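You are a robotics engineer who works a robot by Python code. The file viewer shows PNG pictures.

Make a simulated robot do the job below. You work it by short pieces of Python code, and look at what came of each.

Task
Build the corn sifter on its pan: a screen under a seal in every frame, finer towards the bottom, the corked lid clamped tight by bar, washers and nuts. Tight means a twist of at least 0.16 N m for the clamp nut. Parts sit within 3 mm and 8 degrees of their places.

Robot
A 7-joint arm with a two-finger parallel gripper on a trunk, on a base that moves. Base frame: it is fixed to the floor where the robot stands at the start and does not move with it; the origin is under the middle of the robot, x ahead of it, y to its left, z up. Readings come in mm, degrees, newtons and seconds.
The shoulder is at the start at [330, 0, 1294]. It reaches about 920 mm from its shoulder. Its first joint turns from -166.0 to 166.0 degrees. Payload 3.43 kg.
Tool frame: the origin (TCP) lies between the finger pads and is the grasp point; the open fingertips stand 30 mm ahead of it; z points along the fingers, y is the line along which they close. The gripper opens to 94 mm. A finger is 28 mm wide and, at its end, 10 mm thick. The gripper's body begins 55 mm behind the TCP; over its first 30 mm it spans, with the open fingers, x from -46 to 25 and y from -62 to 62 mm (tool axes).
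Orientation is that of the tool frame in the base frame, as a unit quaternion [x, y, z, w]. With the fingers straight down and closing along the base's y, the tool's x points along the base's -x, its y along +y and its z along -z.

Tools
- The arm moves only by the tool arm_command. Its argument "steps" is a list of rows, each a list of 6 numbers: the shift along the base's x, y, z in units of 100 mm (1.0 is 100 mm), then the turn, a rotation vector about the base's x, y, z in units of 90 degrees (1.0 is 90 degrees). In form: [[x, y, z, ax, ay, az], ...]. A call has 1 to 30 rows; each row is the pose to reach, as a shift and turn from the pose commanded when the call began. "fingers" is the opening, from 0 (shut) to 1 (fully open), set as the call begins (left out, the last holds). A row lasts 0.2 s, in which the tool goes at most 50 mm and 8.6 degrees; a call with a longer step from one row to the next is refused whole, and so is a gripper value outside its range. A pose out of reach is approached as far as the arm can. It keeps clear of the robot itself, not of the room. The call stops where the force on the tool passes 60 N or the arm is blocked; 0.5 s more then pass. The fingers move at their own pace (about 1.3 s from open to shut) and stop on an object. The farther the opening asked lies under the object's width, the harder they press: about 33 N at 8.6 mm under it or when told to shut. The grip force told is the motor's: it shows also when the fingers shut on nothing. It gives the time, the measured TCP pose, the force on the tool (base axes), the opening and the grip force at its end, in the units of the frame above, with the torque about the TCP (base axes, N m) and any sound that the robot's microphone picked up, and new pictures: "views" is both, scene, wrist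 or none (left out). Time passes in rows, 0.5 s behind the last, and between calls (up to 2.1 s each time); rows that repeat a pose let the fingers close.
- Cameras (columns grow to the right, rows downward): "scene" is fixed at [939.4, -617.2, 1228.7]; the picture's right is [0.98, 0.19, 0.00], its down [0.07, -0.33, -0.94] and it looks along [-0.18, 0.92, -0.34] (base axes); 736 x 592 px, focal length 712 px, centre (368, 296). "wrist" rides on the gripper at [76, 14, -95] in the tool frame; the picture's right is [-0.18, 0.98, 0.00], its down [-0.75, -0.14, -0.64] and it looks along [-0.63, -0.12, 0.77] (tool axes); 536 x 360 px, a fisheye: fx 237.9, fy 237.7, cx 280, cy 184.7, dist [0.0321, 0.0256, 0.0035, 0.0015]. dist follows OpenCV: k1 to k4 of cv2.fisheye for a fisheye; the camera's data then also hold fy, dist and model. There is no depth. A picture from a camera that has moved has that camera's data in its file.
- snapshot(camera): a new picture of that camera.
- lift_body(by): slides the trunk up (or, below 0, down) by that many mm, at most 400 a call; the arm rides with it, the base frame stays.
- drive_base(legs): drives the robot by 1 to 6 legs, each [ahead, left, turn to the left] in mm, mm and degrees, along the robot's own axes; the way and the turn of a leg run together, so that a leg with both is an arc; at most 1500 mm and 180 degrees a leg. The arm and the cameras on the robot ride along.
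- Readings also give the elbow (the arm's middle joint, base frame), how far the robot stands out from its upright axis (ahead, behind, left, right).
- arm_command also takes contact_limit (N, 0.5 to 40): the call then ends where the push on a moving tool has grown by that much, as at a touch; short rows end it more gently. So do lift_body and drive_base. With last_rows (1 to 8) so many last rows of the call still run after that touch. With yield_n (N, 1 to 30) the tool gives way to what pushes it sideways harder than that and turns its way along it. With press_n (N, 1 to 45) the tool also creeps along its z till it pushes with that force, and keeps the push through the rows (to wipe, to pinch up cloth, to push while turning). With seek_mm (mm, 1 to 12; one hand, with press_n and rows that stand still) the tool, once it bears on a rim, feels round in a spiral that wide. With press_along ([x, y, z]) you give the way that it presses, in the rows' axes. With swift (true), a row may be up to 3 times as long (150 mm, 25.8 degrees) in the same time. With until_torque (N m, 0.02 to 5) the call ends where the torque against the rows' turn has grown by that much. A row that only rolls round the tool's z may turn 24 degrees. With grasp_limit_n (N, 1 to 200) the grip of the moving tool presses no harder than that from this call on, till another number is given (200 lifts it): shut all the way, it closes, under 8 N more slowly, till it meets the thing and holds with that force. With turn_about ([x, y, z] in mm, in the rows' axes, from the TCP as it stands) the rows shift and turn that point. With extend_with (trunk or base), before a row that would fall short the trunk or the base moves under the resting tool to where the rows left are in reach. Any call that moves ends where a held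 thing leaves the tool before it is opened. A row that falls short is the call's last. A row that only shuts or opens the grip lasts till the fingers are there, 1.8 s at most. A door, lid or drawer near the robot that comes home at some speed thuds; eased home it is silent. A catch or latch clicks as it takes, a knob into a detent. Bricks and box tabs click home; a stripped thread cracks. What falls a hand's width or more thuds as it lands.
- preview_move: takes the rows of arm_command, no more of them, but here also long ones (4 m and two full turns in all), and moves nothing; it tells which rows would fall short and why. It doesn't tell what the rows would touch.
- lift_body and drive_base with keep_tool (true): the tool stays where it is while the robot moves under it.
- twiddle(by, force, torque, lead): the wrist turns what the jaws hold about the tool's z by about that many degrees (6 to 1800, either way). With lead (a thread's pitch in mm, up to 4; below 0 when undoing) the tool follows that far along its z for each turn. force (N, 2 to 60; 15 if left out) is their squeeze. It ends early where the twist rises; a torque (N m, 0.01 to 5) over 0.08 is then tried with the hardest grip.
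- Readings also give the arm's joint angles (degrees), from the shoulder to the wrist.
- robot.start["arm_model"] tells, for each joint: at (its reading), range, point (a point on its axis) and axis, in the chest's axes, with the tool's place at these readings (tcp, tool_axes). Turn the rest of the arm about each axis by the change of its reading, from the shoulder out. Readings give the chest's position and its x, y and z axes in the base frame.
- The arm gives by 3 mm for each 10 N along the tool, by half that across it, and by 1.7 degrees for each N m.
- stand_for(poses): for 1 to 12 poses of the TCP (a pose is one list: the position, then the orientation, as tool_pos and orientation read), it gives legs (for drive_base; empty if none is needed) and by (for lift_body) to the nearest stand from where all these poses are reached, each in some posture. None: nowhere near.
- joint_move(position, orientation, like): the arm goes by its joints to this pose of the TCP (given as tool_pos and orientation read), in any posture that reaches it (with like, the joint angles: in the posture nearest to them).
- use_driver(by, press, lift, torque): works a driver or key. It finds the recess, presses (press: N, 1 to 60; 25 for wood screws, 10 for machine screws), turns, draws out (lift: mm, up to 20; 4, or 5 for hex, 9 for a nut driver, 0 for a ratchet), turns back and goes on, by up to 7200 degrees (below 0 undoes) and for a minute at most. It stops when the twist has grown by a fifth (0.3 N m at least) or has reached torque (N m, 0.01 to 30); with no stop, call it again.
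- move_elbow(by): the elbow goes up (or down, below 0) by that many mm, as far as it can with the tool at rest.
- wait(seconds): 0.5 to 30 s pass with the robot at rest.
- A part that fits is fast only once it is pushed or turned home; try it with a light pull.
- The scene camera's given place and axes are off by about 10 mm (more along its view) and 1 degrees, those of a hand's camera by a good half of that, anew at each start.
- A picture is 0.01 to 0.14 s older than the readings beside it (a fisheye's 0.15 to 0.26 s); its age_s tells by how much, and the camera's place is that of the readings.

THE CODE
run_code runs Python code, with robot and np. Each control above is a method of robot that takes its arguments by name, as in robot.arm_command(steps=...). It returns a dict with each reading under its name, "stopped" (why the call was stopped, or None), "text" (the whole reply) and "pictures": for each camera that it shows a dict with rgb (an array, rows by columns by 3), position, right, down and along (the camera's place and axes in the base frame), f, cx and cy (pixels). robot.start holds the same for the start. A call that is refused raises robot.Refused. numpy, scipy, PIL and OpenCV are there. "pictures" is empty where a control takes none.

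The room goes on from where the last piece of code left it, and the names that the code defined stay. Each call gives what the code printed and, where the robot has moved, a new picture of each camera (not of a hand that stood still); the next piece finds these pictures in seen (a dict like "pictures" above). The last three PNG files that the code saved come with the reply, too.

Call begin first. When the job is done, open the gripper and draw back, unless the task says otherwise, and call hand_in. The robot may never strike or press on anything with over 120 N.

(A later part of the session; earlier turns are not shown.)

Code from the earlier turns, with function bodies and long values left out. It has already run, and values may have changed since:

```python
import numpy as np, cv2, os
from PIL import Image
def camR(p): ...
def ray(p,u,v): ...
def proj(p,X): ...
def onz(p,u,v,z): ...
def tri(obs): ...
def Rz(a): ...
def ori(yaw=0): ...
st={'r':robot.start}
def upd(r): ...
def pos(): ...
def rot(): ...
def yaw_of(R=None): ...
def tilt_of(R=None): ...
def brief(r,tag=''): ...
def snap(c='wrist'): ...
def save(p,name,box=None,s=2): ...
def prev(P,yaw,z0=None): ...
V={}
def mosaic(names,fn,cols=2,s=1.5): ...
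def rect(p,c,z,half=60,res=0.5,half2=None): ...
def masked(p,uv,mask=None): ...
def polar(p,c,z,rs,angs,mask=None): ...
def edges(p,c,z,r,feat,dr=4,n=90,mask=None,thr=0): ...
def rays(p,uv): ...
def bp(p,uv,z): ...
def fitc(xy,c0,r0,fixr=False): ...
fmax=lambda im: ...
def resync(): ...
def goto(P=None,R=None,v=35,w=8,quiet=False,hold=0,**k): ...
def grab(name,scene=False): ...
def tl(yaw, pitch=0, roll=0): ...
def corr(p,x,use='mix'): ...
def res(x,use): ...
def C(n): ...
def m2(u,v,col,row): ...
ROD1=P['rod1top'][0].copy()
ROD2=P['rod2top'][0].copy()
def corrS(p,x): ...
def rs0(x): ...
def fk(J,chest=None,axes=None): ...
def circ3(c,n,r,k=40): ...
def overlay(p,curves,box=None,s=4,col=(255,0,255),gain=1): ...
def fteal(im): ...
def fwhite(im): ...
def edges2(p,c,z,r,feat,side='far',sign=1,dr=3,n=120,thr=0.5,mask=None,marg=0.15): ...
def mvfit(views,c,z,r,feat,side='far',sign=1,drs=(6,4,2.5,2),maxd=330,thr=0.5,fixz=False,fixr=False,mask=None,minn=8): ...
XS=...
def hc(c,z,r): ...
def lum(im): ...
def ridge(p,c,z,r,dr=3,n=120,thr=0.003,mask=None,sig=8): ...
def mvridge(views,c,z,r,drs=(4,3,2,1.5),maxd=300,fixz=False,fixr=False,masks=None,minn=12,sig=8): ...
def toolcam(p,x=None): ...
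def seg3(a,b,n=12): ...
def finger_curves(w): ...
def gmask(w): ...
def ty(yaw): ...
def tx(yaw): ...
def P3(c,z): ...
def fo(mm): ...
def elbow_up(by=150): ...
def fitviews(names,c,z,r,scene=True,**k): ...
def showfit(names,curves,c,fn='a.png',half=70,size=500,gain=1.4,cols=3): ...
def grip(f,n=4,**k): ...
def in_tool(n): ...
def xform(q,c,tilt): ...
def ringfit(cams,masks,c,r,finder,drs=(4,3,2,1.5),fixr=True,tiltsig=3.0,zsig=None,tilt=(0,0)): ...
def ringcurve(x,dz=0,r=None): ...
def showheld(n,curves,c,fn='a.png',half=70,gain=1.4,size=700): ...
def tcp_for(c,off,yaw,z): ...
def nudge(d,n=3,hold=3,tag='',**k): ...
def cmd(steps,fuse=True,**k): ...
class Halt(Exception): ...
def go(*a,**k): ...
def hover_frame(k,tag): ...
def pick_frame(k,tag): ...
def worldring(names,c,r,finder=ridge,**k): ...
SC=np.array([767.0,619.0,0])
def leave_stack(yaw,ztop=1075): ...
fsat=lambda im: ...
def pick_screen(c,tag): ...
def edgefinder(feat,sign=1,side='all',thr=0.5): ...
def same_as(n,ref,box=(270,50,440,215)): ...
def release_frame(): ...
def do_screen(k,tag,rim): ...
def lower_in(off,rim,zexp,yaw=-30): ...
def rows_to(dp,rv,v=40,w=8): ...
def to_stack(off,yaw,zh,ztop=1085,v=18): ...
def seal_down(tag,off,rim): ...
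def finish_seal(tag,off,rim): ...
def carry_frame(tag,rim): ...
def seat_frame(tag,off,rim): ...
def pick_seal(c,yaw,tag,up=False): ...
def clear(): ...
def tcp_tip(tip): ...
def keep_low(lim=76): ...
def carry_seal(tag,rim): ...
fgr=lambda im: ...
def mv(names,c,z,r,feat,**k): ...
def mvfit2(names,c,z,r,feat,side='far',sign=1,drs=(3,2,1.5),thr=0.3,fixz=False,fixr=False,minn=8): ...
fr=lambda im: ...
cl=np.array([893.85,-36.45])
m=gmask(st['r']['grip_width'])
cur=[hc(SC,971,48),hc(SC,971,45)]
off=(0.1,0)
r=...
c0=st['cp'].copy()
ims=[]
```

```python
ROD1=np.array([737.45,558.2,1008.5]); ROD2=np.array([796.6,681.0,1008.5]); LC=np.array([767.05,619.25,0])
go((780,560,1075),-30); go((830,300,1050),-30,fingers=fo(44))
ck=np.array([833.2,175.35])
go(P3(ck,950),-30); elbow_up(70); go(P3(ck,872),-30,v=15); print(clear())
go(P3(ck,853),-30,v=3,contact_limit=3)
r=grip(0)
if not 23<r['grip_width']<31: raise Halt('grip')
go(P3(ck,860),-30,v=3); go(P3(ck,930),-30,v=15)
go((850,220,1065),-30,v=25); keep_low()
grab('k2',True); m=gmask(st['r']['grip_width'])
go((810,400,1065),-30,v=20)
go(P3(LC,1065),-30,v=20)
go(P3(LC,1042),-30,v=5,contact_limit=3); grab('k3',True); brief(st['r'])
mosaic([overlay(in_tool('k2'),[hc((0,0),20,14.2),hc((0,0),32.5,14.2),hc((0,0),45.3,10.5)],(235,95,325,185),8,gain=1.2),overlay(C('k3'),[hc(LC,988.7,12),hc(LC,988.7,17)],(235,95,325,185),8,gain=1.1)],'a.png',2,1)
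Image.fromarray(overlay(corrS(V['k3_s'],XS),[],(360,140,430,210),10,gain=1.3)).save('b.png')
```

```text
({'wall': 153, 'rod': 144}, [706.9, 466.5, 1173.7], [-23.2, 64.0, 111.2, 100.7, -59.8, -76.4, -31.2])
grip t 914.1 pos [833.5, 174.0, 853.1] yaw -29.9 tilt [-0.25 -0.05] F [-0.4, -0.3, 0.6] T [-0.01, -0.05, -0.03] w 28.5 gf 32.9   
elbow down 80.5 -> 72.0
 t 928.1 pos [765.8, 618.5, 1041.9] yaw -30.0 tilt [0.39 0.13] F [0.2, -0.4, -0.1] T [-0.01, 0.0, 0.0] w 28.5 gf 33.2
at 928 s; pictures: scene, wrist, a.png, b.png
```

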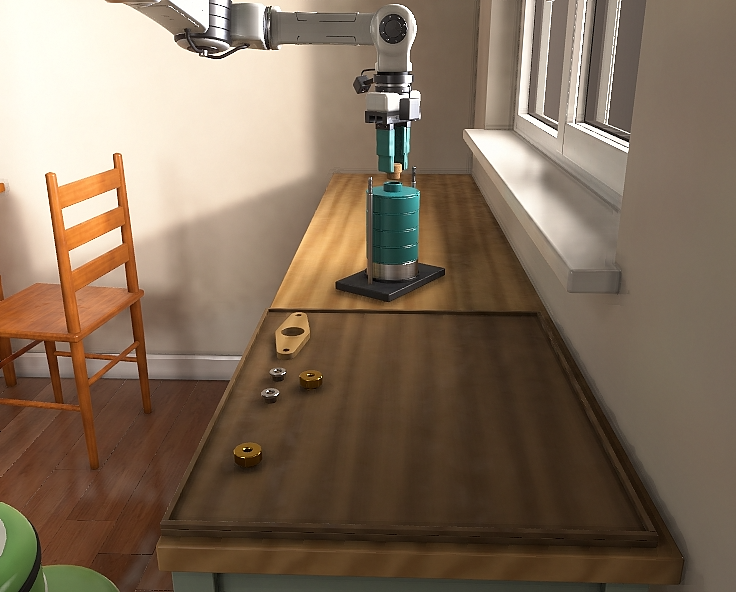

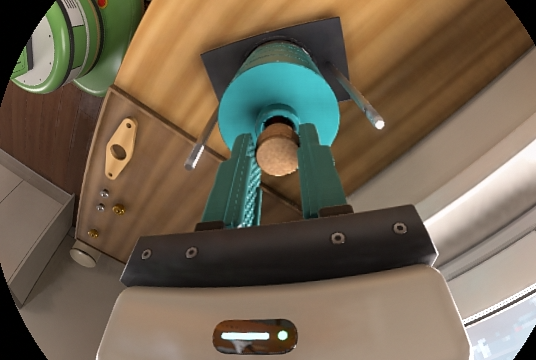

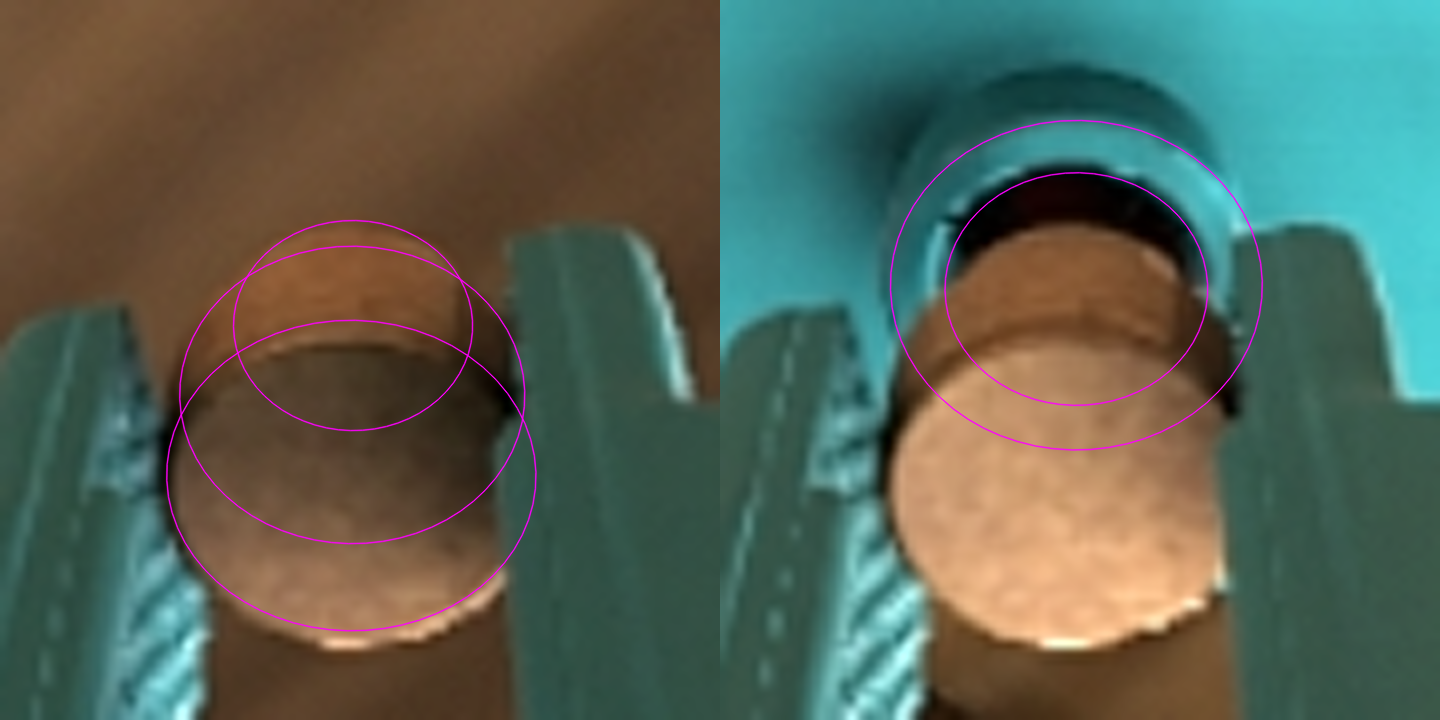

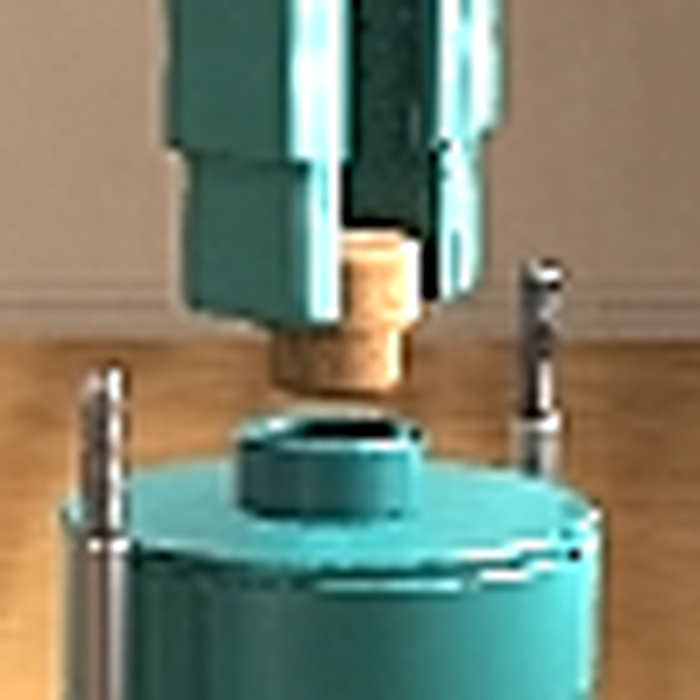

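```python
def lid_in_tool(n):
    z=(V[n]['cp'][2]+V[n]['tp'][2])/2-974.8
    x=mvfit([in_tool(n)],(0,0),z,48,fgr,side='far',fixz=True,mask=gmask(V[n]['w']),drs=(4,3,2)); return x
print(lid_in_tool('k3'),st['cp'])
go(tcp_for(LC,(-1.1,0),-30,1037),-30,v=2); grab('k4',True); x=lid_in_tool('k4'); print(x,st['cp'])
mosaic([overlay(in_tool('k4'),[hc((-1.1,0),19.3,15),hc((-1.1,0),45.3,11.5),hc((-1.1,0),1037-988.7,12),hc((-1.1,0),1037-988.7,17),hc((-1.1,0),1037-974.8,48)],(200,45,360,185),6,gain=1.1)],'a.png',1,1)
```

```text
(array([ 0.16, -0.42, 67.13, 47.88]), 0.12, 1) [ 766.91  619.14 1041.96]
(array([-1.47, -0.14, 61.98, 48.03]), 0.18, 1) [ 766.15  619.66 1036.95]
at 930 s; pictures: scene, wrist, a.png
```

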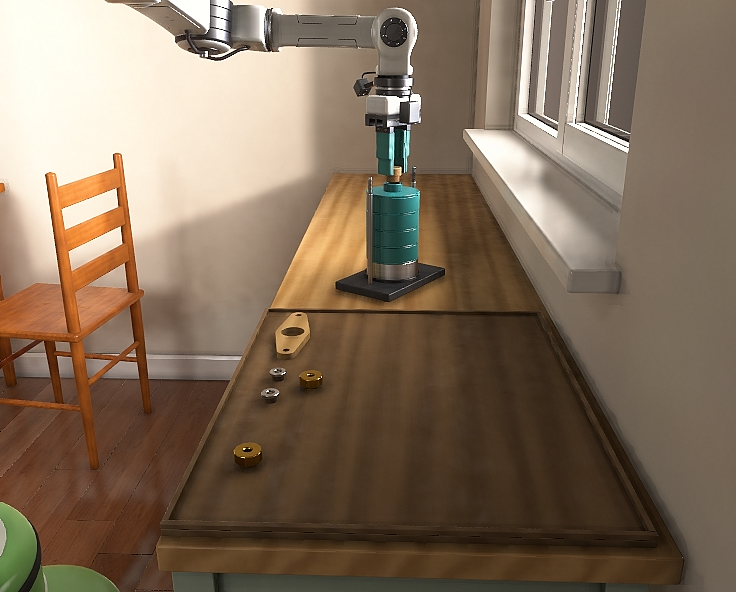

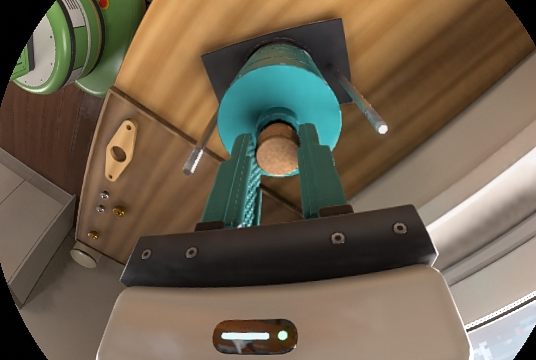

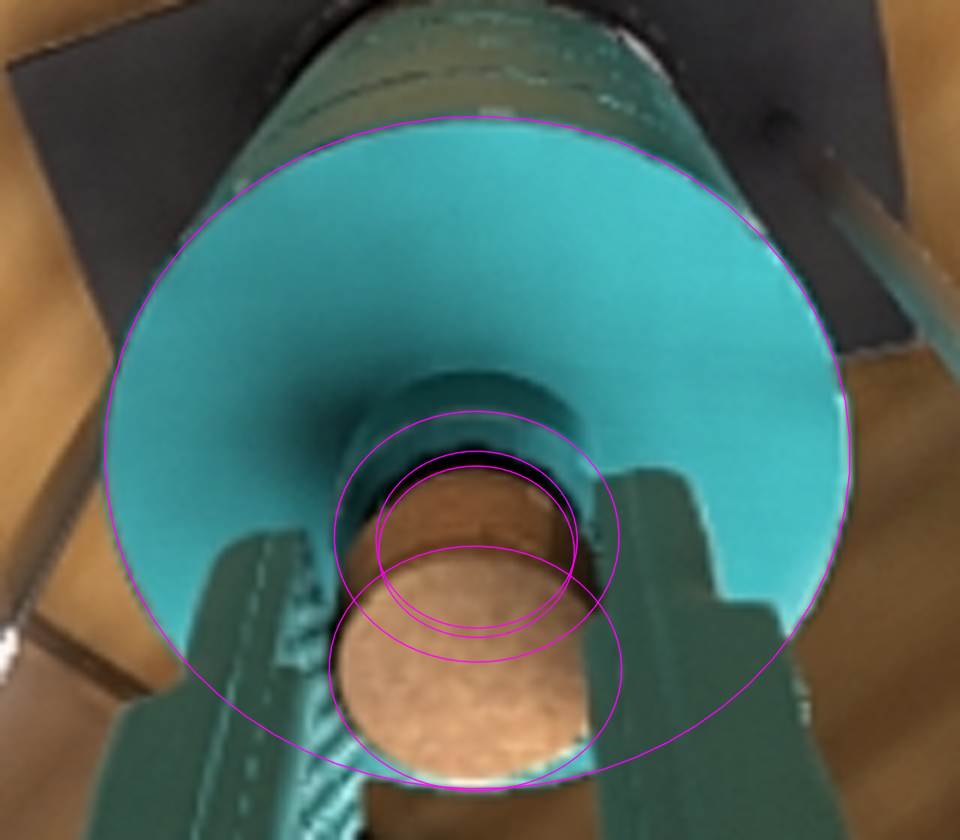

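```python
r=goto(P3(st['cp'],1016),None,v=0.8,contact_limit=4)
r=nudge((0,0,-2),tag='press')
grab('k5',True)
Image.fromarray(overlay(corrS(V['k5_s'],XS),[],(360,140,430,210),10,gain=1.3)).save('b.png')
```

```text
t 934.5 pos [765.7, 620.7, 1023.1] yaw -30.1 tilt [-0.39 -0.13] F [0.0, -1.0, 1.7] T [-0.03, -0.02, -0.03] w 28.5 gf 33.3 STOP stopped in row 23: the force on the tool changed by as much as was asked; the commanded pose now lies on the row's line, as far along as the tool got ['heard: snap']
press t 935.8 pos [765.8, 620.8, 1023.0] yaw -30.1 tilt [-0.39 -0.13] F [-1.0, -0.3, 5.4] T [-0.03, 0.04, 0.05] w 28.5 gf 33.0
at 936 s; pictures: scene, wrist, b.png
```

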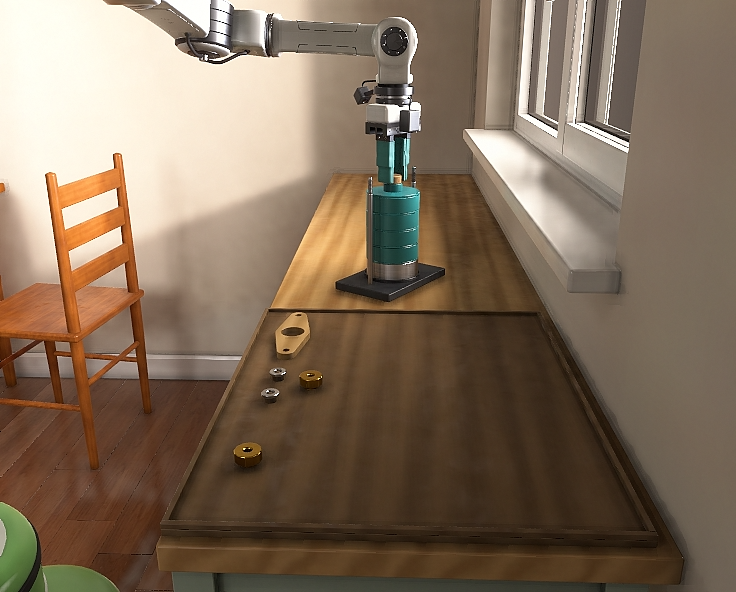

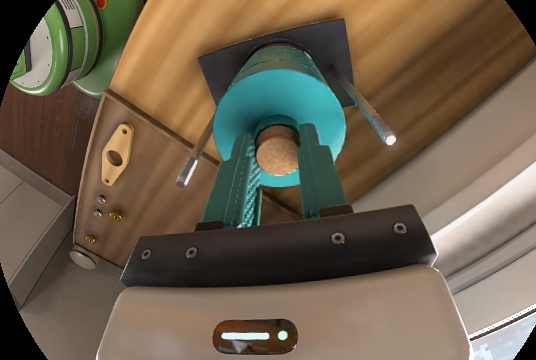

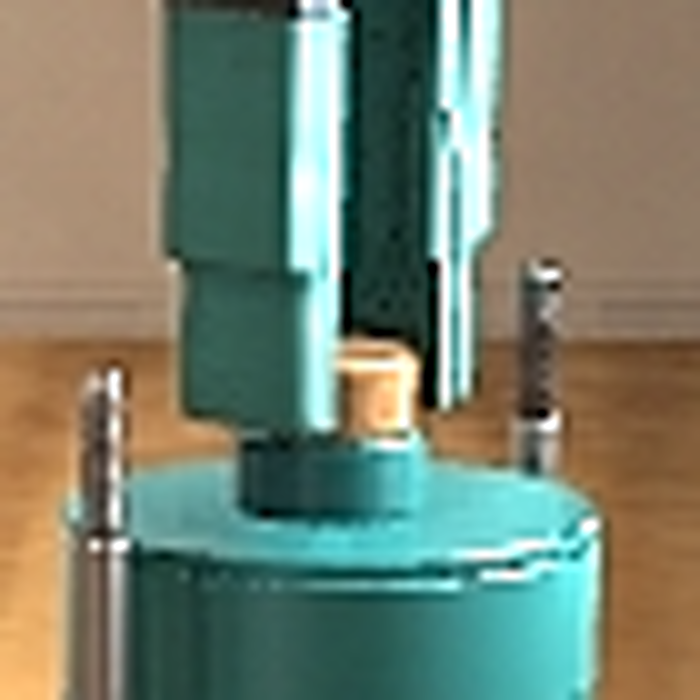

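```python
nudge((0,0,-3),tag='press'); nudge((0,0,4.7),tag='relax')
grip(fo(42))
c0=st['cp'].copy(); go(P3(c0,1075),None,v=6,contact_limit=4); grab('k6',True)
go((800,400,1075),-81.7,fingers=fo(66))
cb=np.array([662.2,318.3])
go((740,330,970),-81.7,v=25); print(clear())
go(P3(cb,900),-81.7,v=20); print(clear())
go(P3(cb,865),-81.7,v=10); print(clear()); grab('w1',True)
def rectt(p,c,z,yaw,hx,hy,res=0.25):
    xs=np.arange(-hx,hx+1e-6,res); ys=np.arange(-hy,hy+1e-6,res); X,Y=np.meshgrid(xs,ys)
    u=np.array([np.cos(np.radians(yaw)),np.sin(np.radians(yaw))]); v=np.array([u[1],-u[0]])
    Pw=np.stack([c[0]+X*u[0]+Y*v[0],c[1]+X*u[1]+Y*v[1],np.full(X.shape,float(z))],-1)
    uv=proj(p,Pw.reshape(-1,3)).reshape(*X.shape,2).astype(np.float32)
    return cv2.remap(p['rgb'],uv[...,0],uv[...,1],cv2.INTER_CUBIC)
ims=[]
for n in ('w1','v4','e1a'):
    im=rectt(C(n),cb,817.7,98.3,95,35,0.125).copy()
    for xx,rr in ((0,18),(68,5),(-68,5)): cv2.circle(im,(int((95+xx)*8),35*8),rr*8,(255,0,255),1)
    ims.append(im)
mosaic(ims,'a.png',1,0.9)
Image.fromarray(overlay(corrS(V['k6_s'],XS),[],(360,150,430,210),10,gain=1.3)).save('b.png')
```

```text
press t 937.6 pos [765.8, 620.8, 1023.0] yaw -30.1 tilt [-0.39 -0.13] F [-1.4, -1.5, 13.6] T [-0.03, 0.07, 0.0] w 28.5 gf 32.6   
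relax t 938.9 pos [765.9, 620.9, 1023.1] yaw -30.1 tilt [-0.39 -0.13] F [0.0, -0.5, 0.5] T [0.02, 0.02, 0.0] w 28.5 gf 33.3   
grip t 940.3 pos [766.0, 621.1, 1022.7] yaw -30.1 tilt [-0.39 -0.13] F [0.1, -0.1, -0.5] T [-0.02, 0.01, 0.01] w 43.2 gf 0.0   
({'wall': 229, 'rod': 149}, [527.6, 583.7, 1204.1], [-60.3, 68.6, 109.0, 125.9, -61.7, -88.3, 36.9])
({'wall': 306, 'rod': 141}, [467.1, 577.9, 1177.7], [-69.8, 66.0, 126.1, 130.3, -48.2, -81.6, 34.8])
({'wall': 307, 'rod': 127}, [465.7, 568.5, 1165.1], [-69.8, 64.0, 129.7, 125.6, -45.1, -77.9, 36.1])
at 952 s; pictures: scene, wrist, a.png, b.png
```

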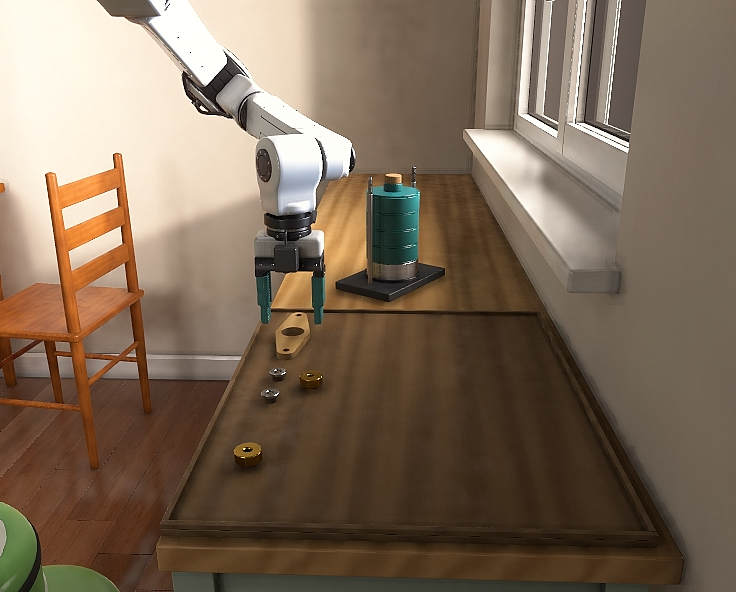

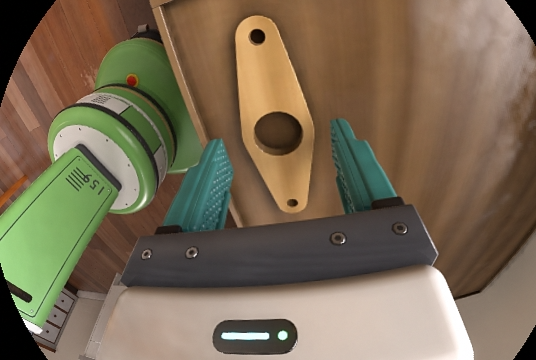

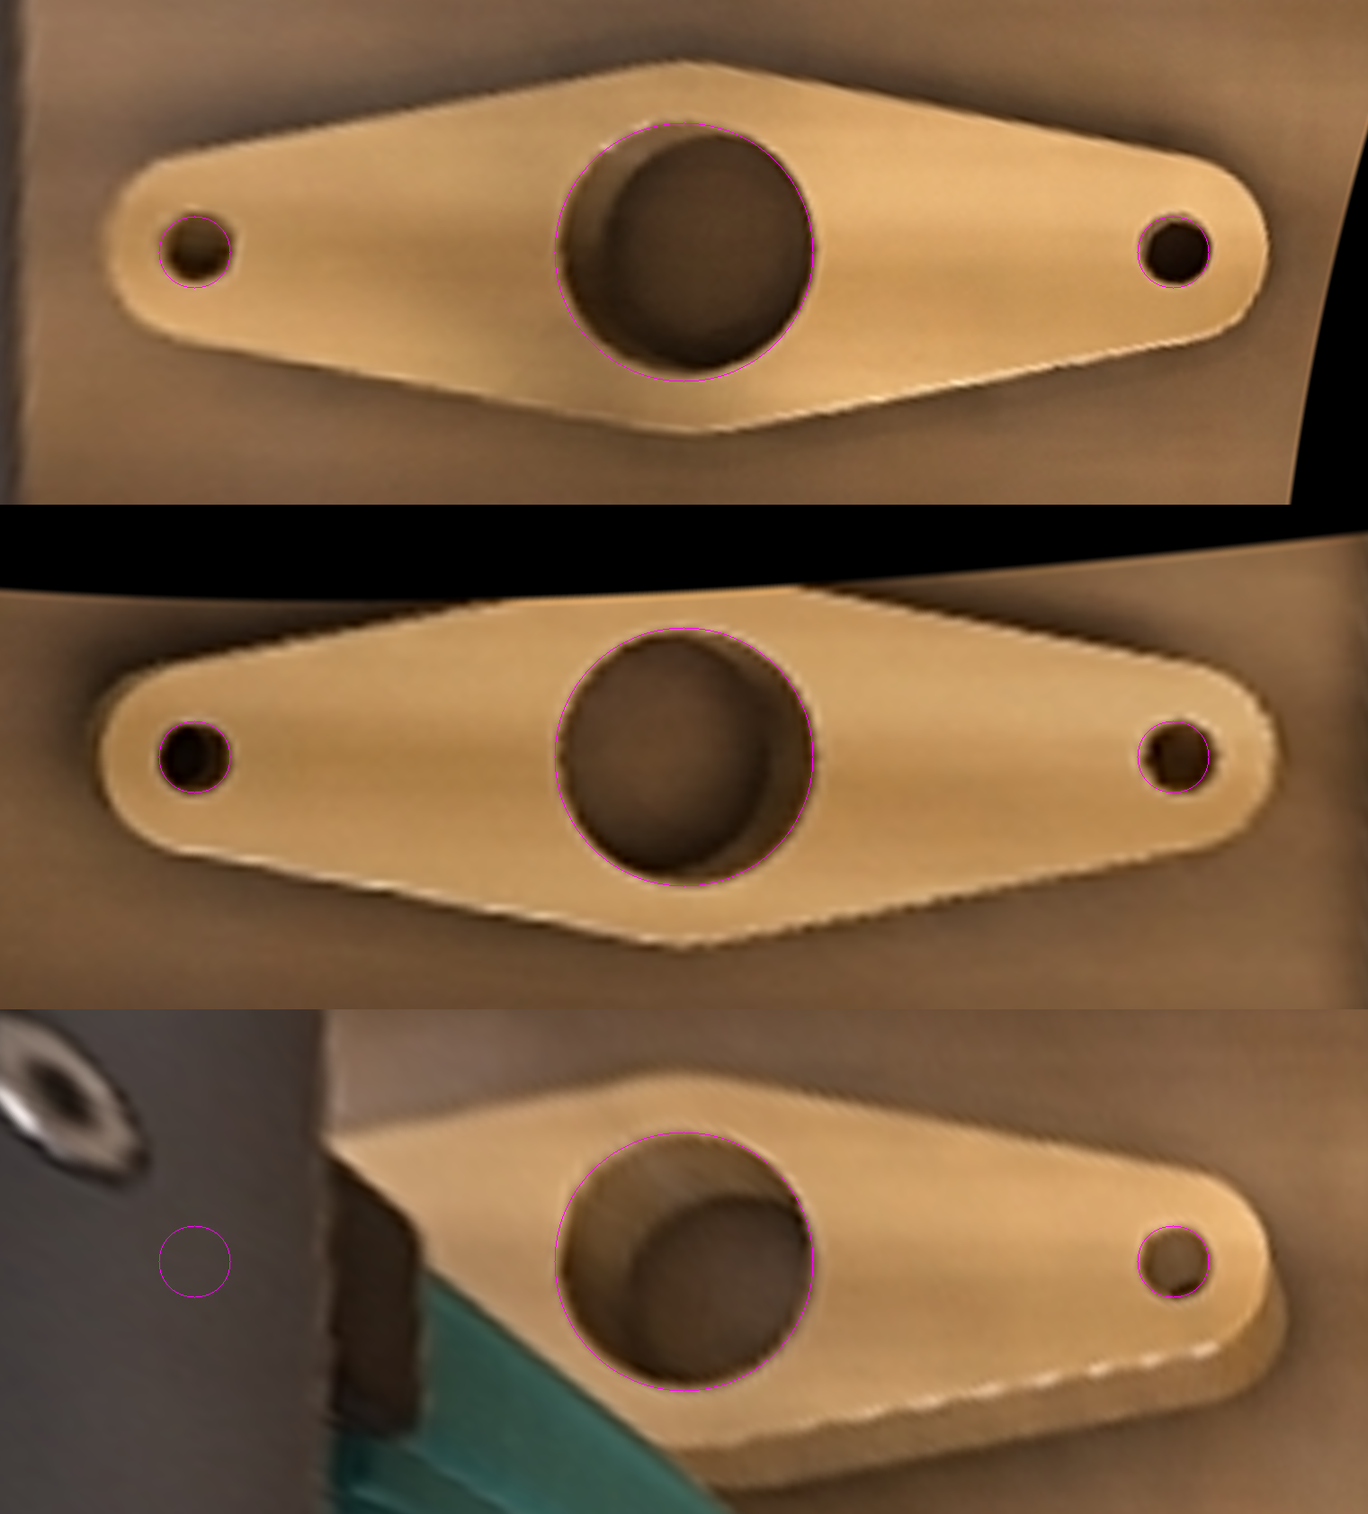

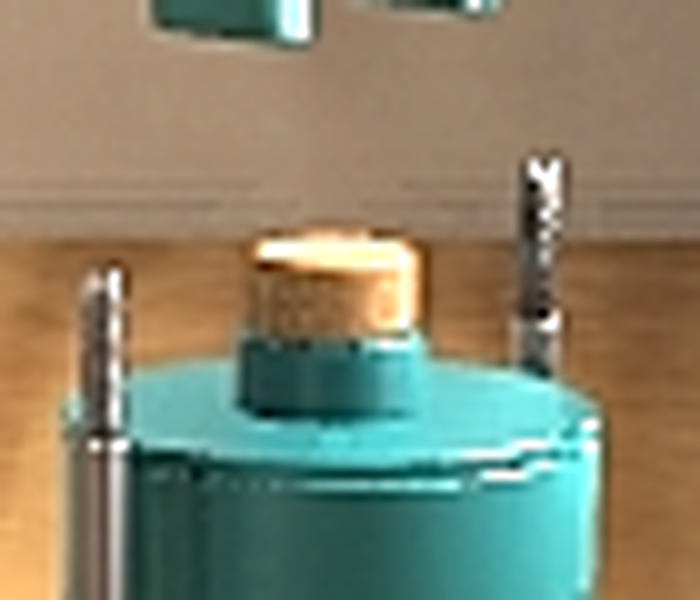

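```python
cb=np.array([662.1,318.5]); YB=-81.7
go(P3(cb,852),YB,v=5); go(P3(cb,839.4),YB,v=1.5,contact_limit=3); brief(st['r'])
r=grip(0)
if not 46<r['grip_width']<54: raise Halt('grip')
grab('w2',True)
go(P3(cb,847),YB,v=2); go(P3(cb,900),YB,v=12); 
go((750,330,980),YB,v=15); print(clear())
grab('w3',True)
def bar_in_hand(n,z=21.7):
    q=in_tool(n); m=gmask(V[n]['w']); out=[]
    for c,r_,side in (((68.2,0),4.8,'all'),((0,0),18,'all'),((-68.2,0),4.8,'all')):
        out.append(mvfit([q],c,z,r_,fr,side=side,sign=-1,fixz=True,mask=m,drs=(2.5,1.5,1.2),minn=12))
    return out
for n in ('w2','w3'): print(n,bar_in_hand(n))
ims=[]
for n in ('w2','w3'):
    im=rectt(in_tool(n),(0,0),21.7,0,95,35,0.125)[::-1].copy()
    for xx,rr in ((0,18),(68.2,4.8),(-68.2,4.8)): cv2.circle(im,(int((95+xx)*8),35*8),int(rr*8),(255,0,255),1)
    ims.append(im)
mosaic(ims,'a.png',1,0.9)
```

```text
t 954.7 pos [661.1, 317.6, 840.0] yaw -81.5 tilt [0.07 0.09] F [-0.4, 0.0, -0.3] T [0.01, -0.01, 0.0] w 67.4 gf 0.1   
grip t 956.3 pos [661.3, 318.0, 839.1] yaw -81.8 tilt [ 0.1  -0.24] F [-0.5, 0.5, 0.5] T [-0.03, 0.01, 0.02] w 50.7 gf 33.1   
({'wall': 220, 'rod': 155}, [537.2, 585.5, 1211.5], [-58.8, 70.1, 107.0, 125.3, -64.3, -88.2, 36.9])
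w2 [(array([68.2 , -0.51, 21.7 ,  5.01]), 0.02, 1), (array([ 0.01, -0.39, 21.7 , 17.68]), 0.14, 1), (array([-68.2,   0. ,  21.7,   4.8]), None, 0)]
w3 [(array([68.22, -0.04, 21.7 ,  5.05]), 0.09, 1), (array([ 0.02,  0.23, 21.7 , 17.74]), 0.25, 1), (array([-68.2,   0. ,  21.7,   4.8]), None, 0)]
at 962 s; pictures: scene, wrist, a.png
```

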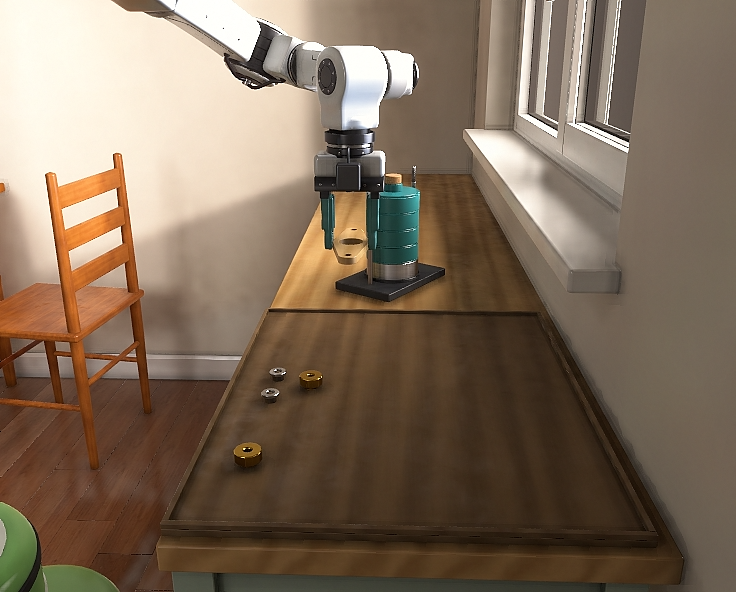

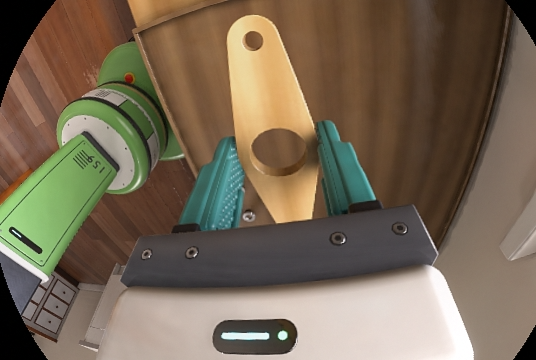

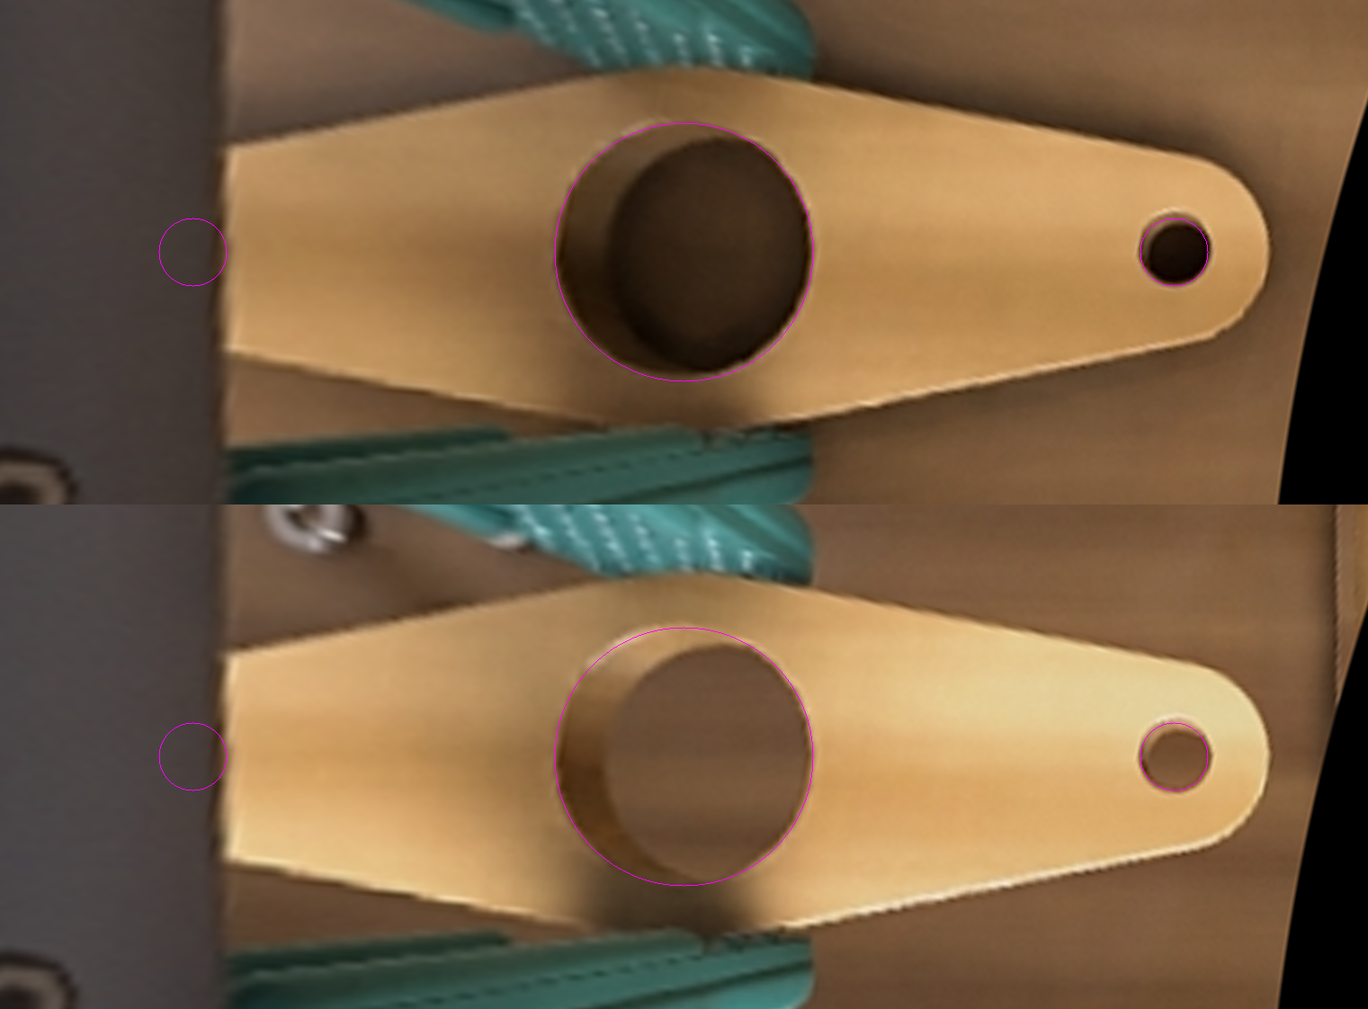

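```python
BC=(ROD1+ROD2)/2; YBS=np.degrees(np.arctan2(*(ROD2-ROD1)[[1,0]]))-180; print(BC,YBS)
go((790,380,1075),-100,v=15); keep_low()
go(P3(BC,1075),YBS,v=15); print(clear())
go(P3(BC,1056),YBS,v=4,contact_limit=3); grab('w4',True)
go(P3(BC,1044),YBS,v=2,contact_limit=3); grab('w5',True); brief(st['r']); print(st['cp'])
ims=[]
for n in ('w4','w5'):
    zt_=V[n]['cp'][2]-1008.5
    ims.append(overlay(in_tool(n),[hc((68.2,-0.3),31.7,5),hc((68.2,-0.3),zt_,2.7),hc((68.2,-0.3),zt_+1.3,4)],(228,15,278,65),12,gain=1.1))
    ims.append(overlay(in_tool(n),[hc((0,-0.3),V[n]['cp'][2]-1003,15),hc((0,-0.3),V[n]['cp'][2]-974.8,48)],(200,45,360,205),600/160,gain=1.1))
mosaic(ims,'a.png',2,1)
Image.fromarray(overlay(corrS(V['w5_s'],XS),[],(350,140,440,210),10,gain=1.2)).save('b.png')
```

```text
[ 767.03  619.6  1008.5 ] -115.71907161664853
elbow down 80.6 -> 71.9
({'wall': 228, 'rod': 229}, [441.0, 614.6, 1285.7], [-75.3, 80.5, 90.3, 94.0, -80.8, -90.5, 121.8])
 t 973.8 pos [768.4, 620.3, 1044.6] yaw -115.6 tilt [-0.13 -0.22] F [-0.6, 0.1, -0.8] T [0.0, 0.01, -0.04] w 50.7 gf 33.3   
[ 767.21  619.68 1044.08]
at 974 s; pictures: scene, wrist, a.png, b.png
```

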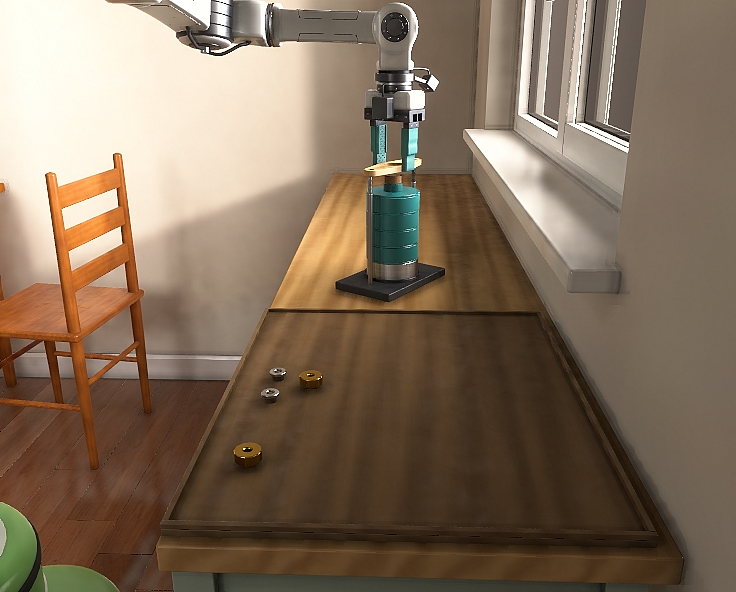

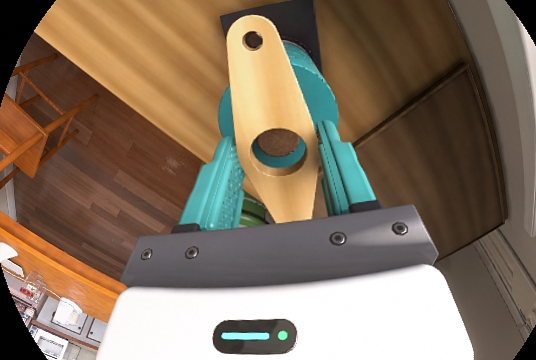

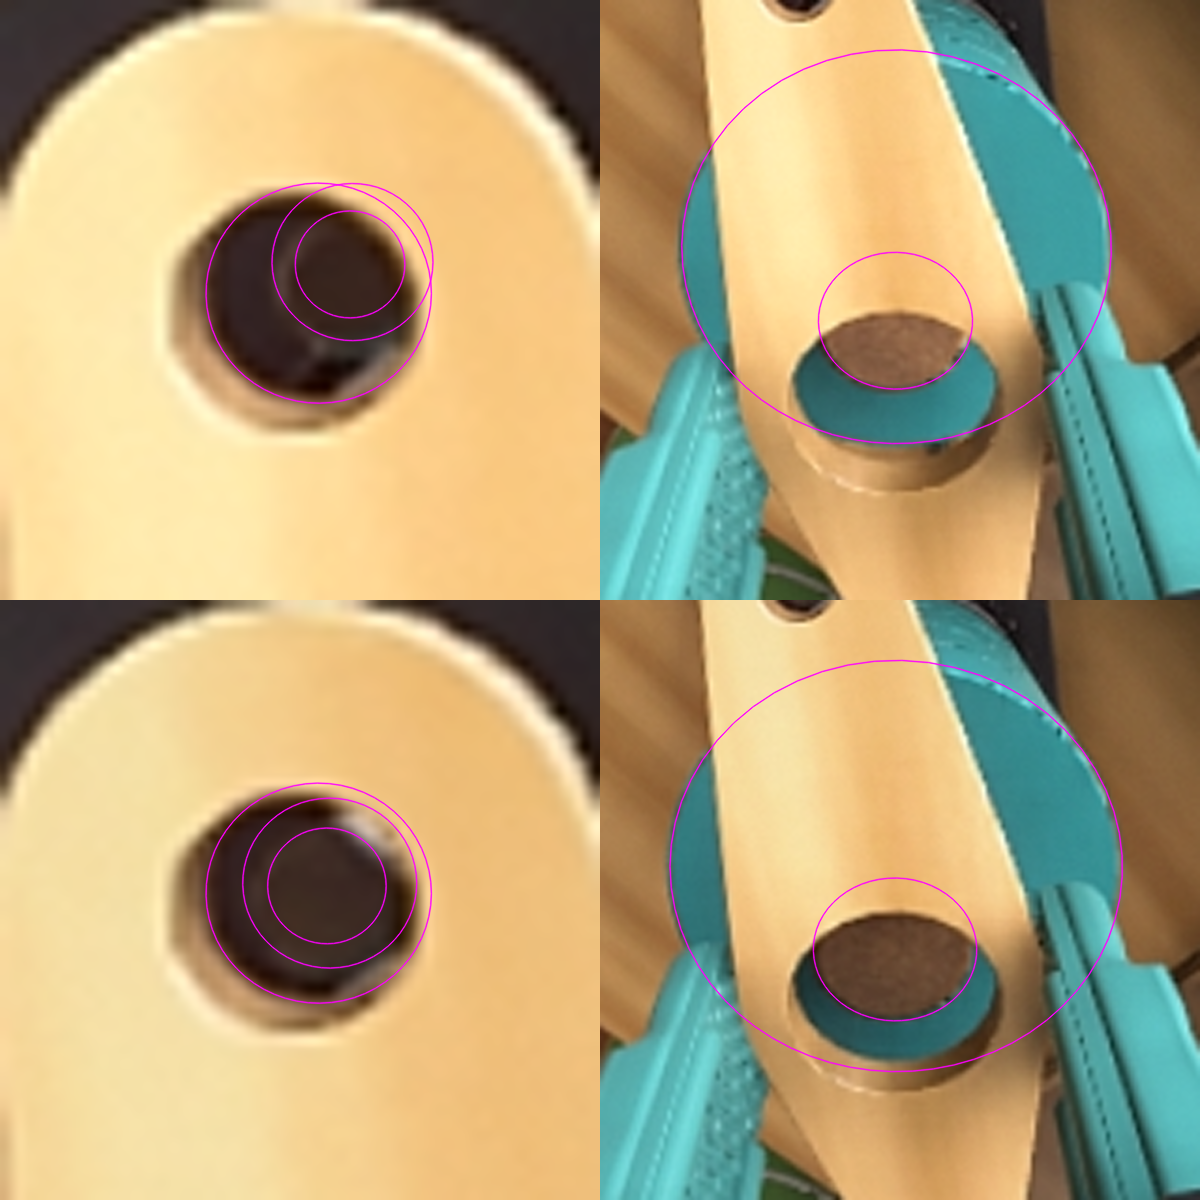

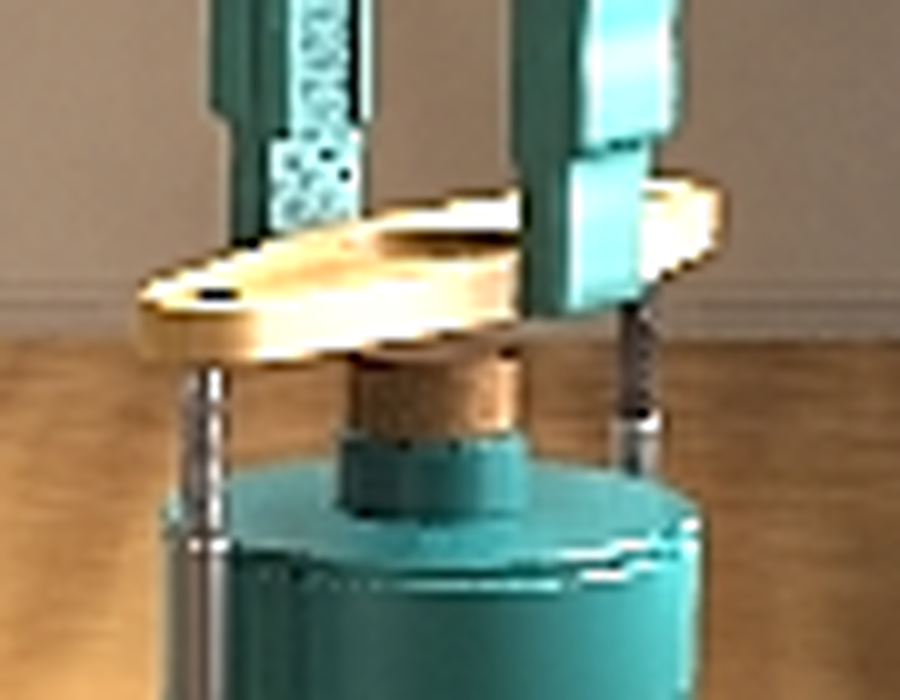

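```python
r=goto(P3(BC,1032),YBS,v=0.6,contact_limit=3)
if not r['stopped']:
    r=goto(P3(BC,1016),YBS,v=1,contact_limit=3)
if not r['stopped']:
    r=goto(P3(BC,1000),YBS,v=0.8,contact_limit=3)
grab('w6',True)
Image.fromarray(overlay(corrS(V['w6_s'],XS),[],(350,150,440,220),10,gain=1.2)).save('b.png')
Image.fromarray(overlay(in_tool('w6'),[],(200,5,360,205),4,gain=1.0)).save('a.png')
```

```text
t 978.4 pos [767.4, 620.2, 1030.6] yaw -115.6 tilt [-0.13 -0.22] F [-0.6, -0.4, -0.8] T [-0.04, 0.02, -0.04] w 50.7 gf 33.0   
     err [ 0.37  0.6  -1.4 ] [-0.22  0.13  0.14]
 t 981.9 pos [768.3, 619.3, 1016.2] yaw -115.8 tilt [ 0.06 -0.1 ] F [-1.0, 0.2, 0.4] T [-0.01, 0.03, -0.04] w 50.7 gf 32.6   
     err [ 1.27 -0.3   0.2 ] [-0.1  -0.06 -0.11]
 t 985.1 pos [767.2, 619.4, 1008.6] yaw -115.8 tilt [ 0.06 -0.1 ] F [-0.5, 0.1, -0.4] T [0.05, 0.07, -0.04] w 50.7 gf 32.7 STOP stopped in row 13: the force on the tool changed by as much as was asked; the commanded pose now lies on the row's line, as far along as the tool got
at 986 s; pictures: scene, wrist, b.png, a.png
```

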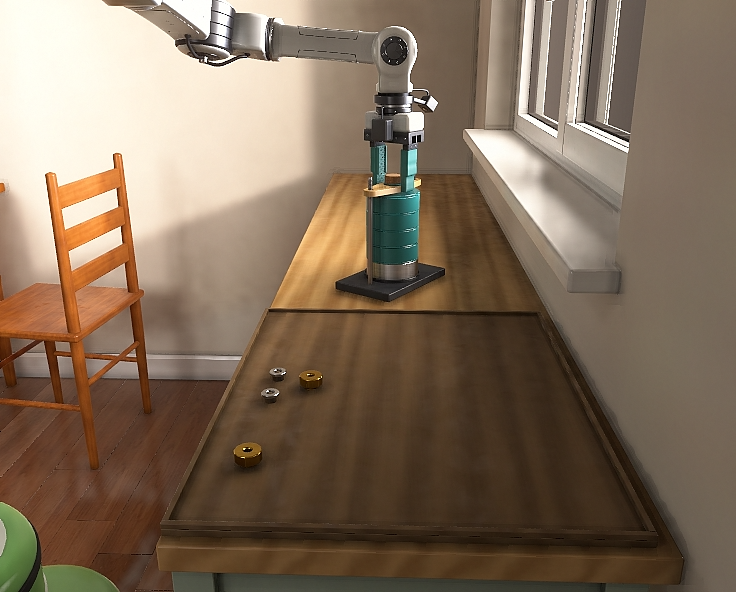

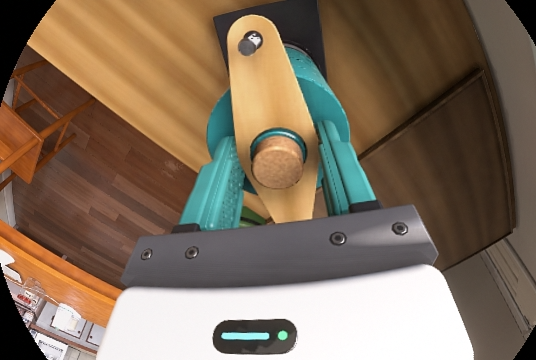

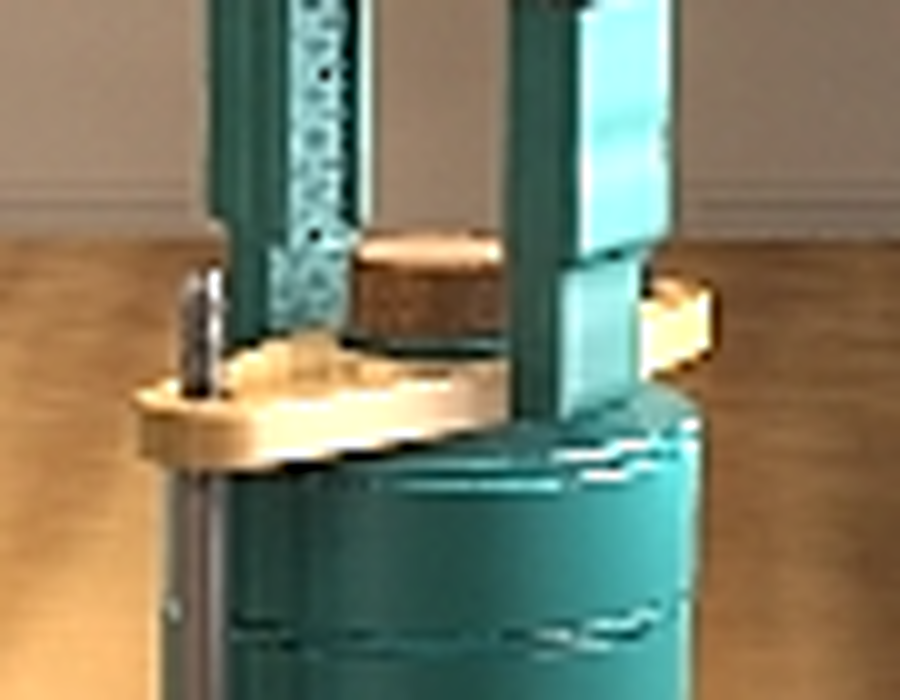

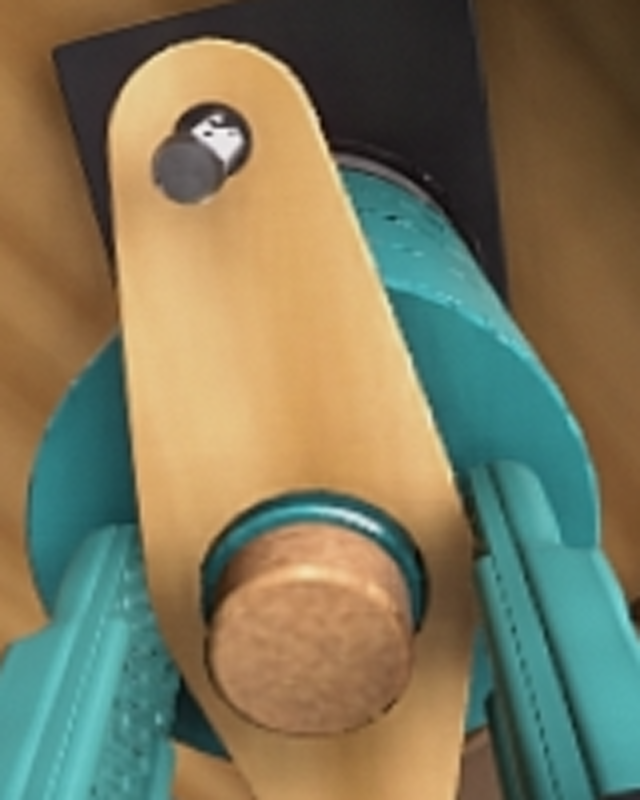

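```python
nudge((0,0,-2),tag='press'); nudge((0,0,-1.5),tag='press'); nudge((0,0,2.8),tag='relax')
grip(fo(66))
c0=st['cp'].copy(); go(P3(c0,1055),None,v=5,contact_limit=4); grab('w7',True)
go(P3(c0,1060),-70); go(P3(c0,1060),-26); grab('w8',True)
print(mvfit2(['w7','w8'],ROD2,985,4.9,fr,side='all',sign=-1,fixz=True,drs=(1.5,1.2)))
Image.fromarray(overlay(corrS(V['w8_s'],XS),[],(350,155,440,220),12,gain=1.1)).save('b.png')
mosaic([overlay(in_tool(n),[],(170,5,390,205),3.5,gain=1.0) for n in ('w7','w8')],'a.png',2,1)
```

```text
press t 986.8 pos [767.9, 619.2, 1007.4] yaw -115.7 tilt [-0.02  0.25] F [-1.5, 1.5, 2.5] T [0.05, 0.01, -0.02] w 50.7 gf 32.8   
press t 988.1 pos [767.9, 619.2, 1007.4] yaw -115.7 tilt [-0.12  0.19] F [-0.7, 1.0, 3.5] T [-0.02, -0.02, -0.05] w 50.7 gf 32.7   
relax t 989.4 pos [767.9, 619.4, 1007.9] yaw -115.7 tilt [ 0.06 -0.1 ] F [-0.6, -0.4, -0.7] T [0.02, -0.01, 0.01] w 50.7 gf 32.8   
grip t 990.8 pos [766.4, 619.2, 1007.0] yaw -115.7 tilt [ 0.06 -0.1 ] F [-0.2, 0.2, 0.7] T [-0.01, 0.01, 0.01] w 67.3 gf 0.0   
(array([796.84, 680.07, 985.  ,   5.26]), 0.27, 2)
at 998 s; pictures: scene, wrist, b.png, a.png
```

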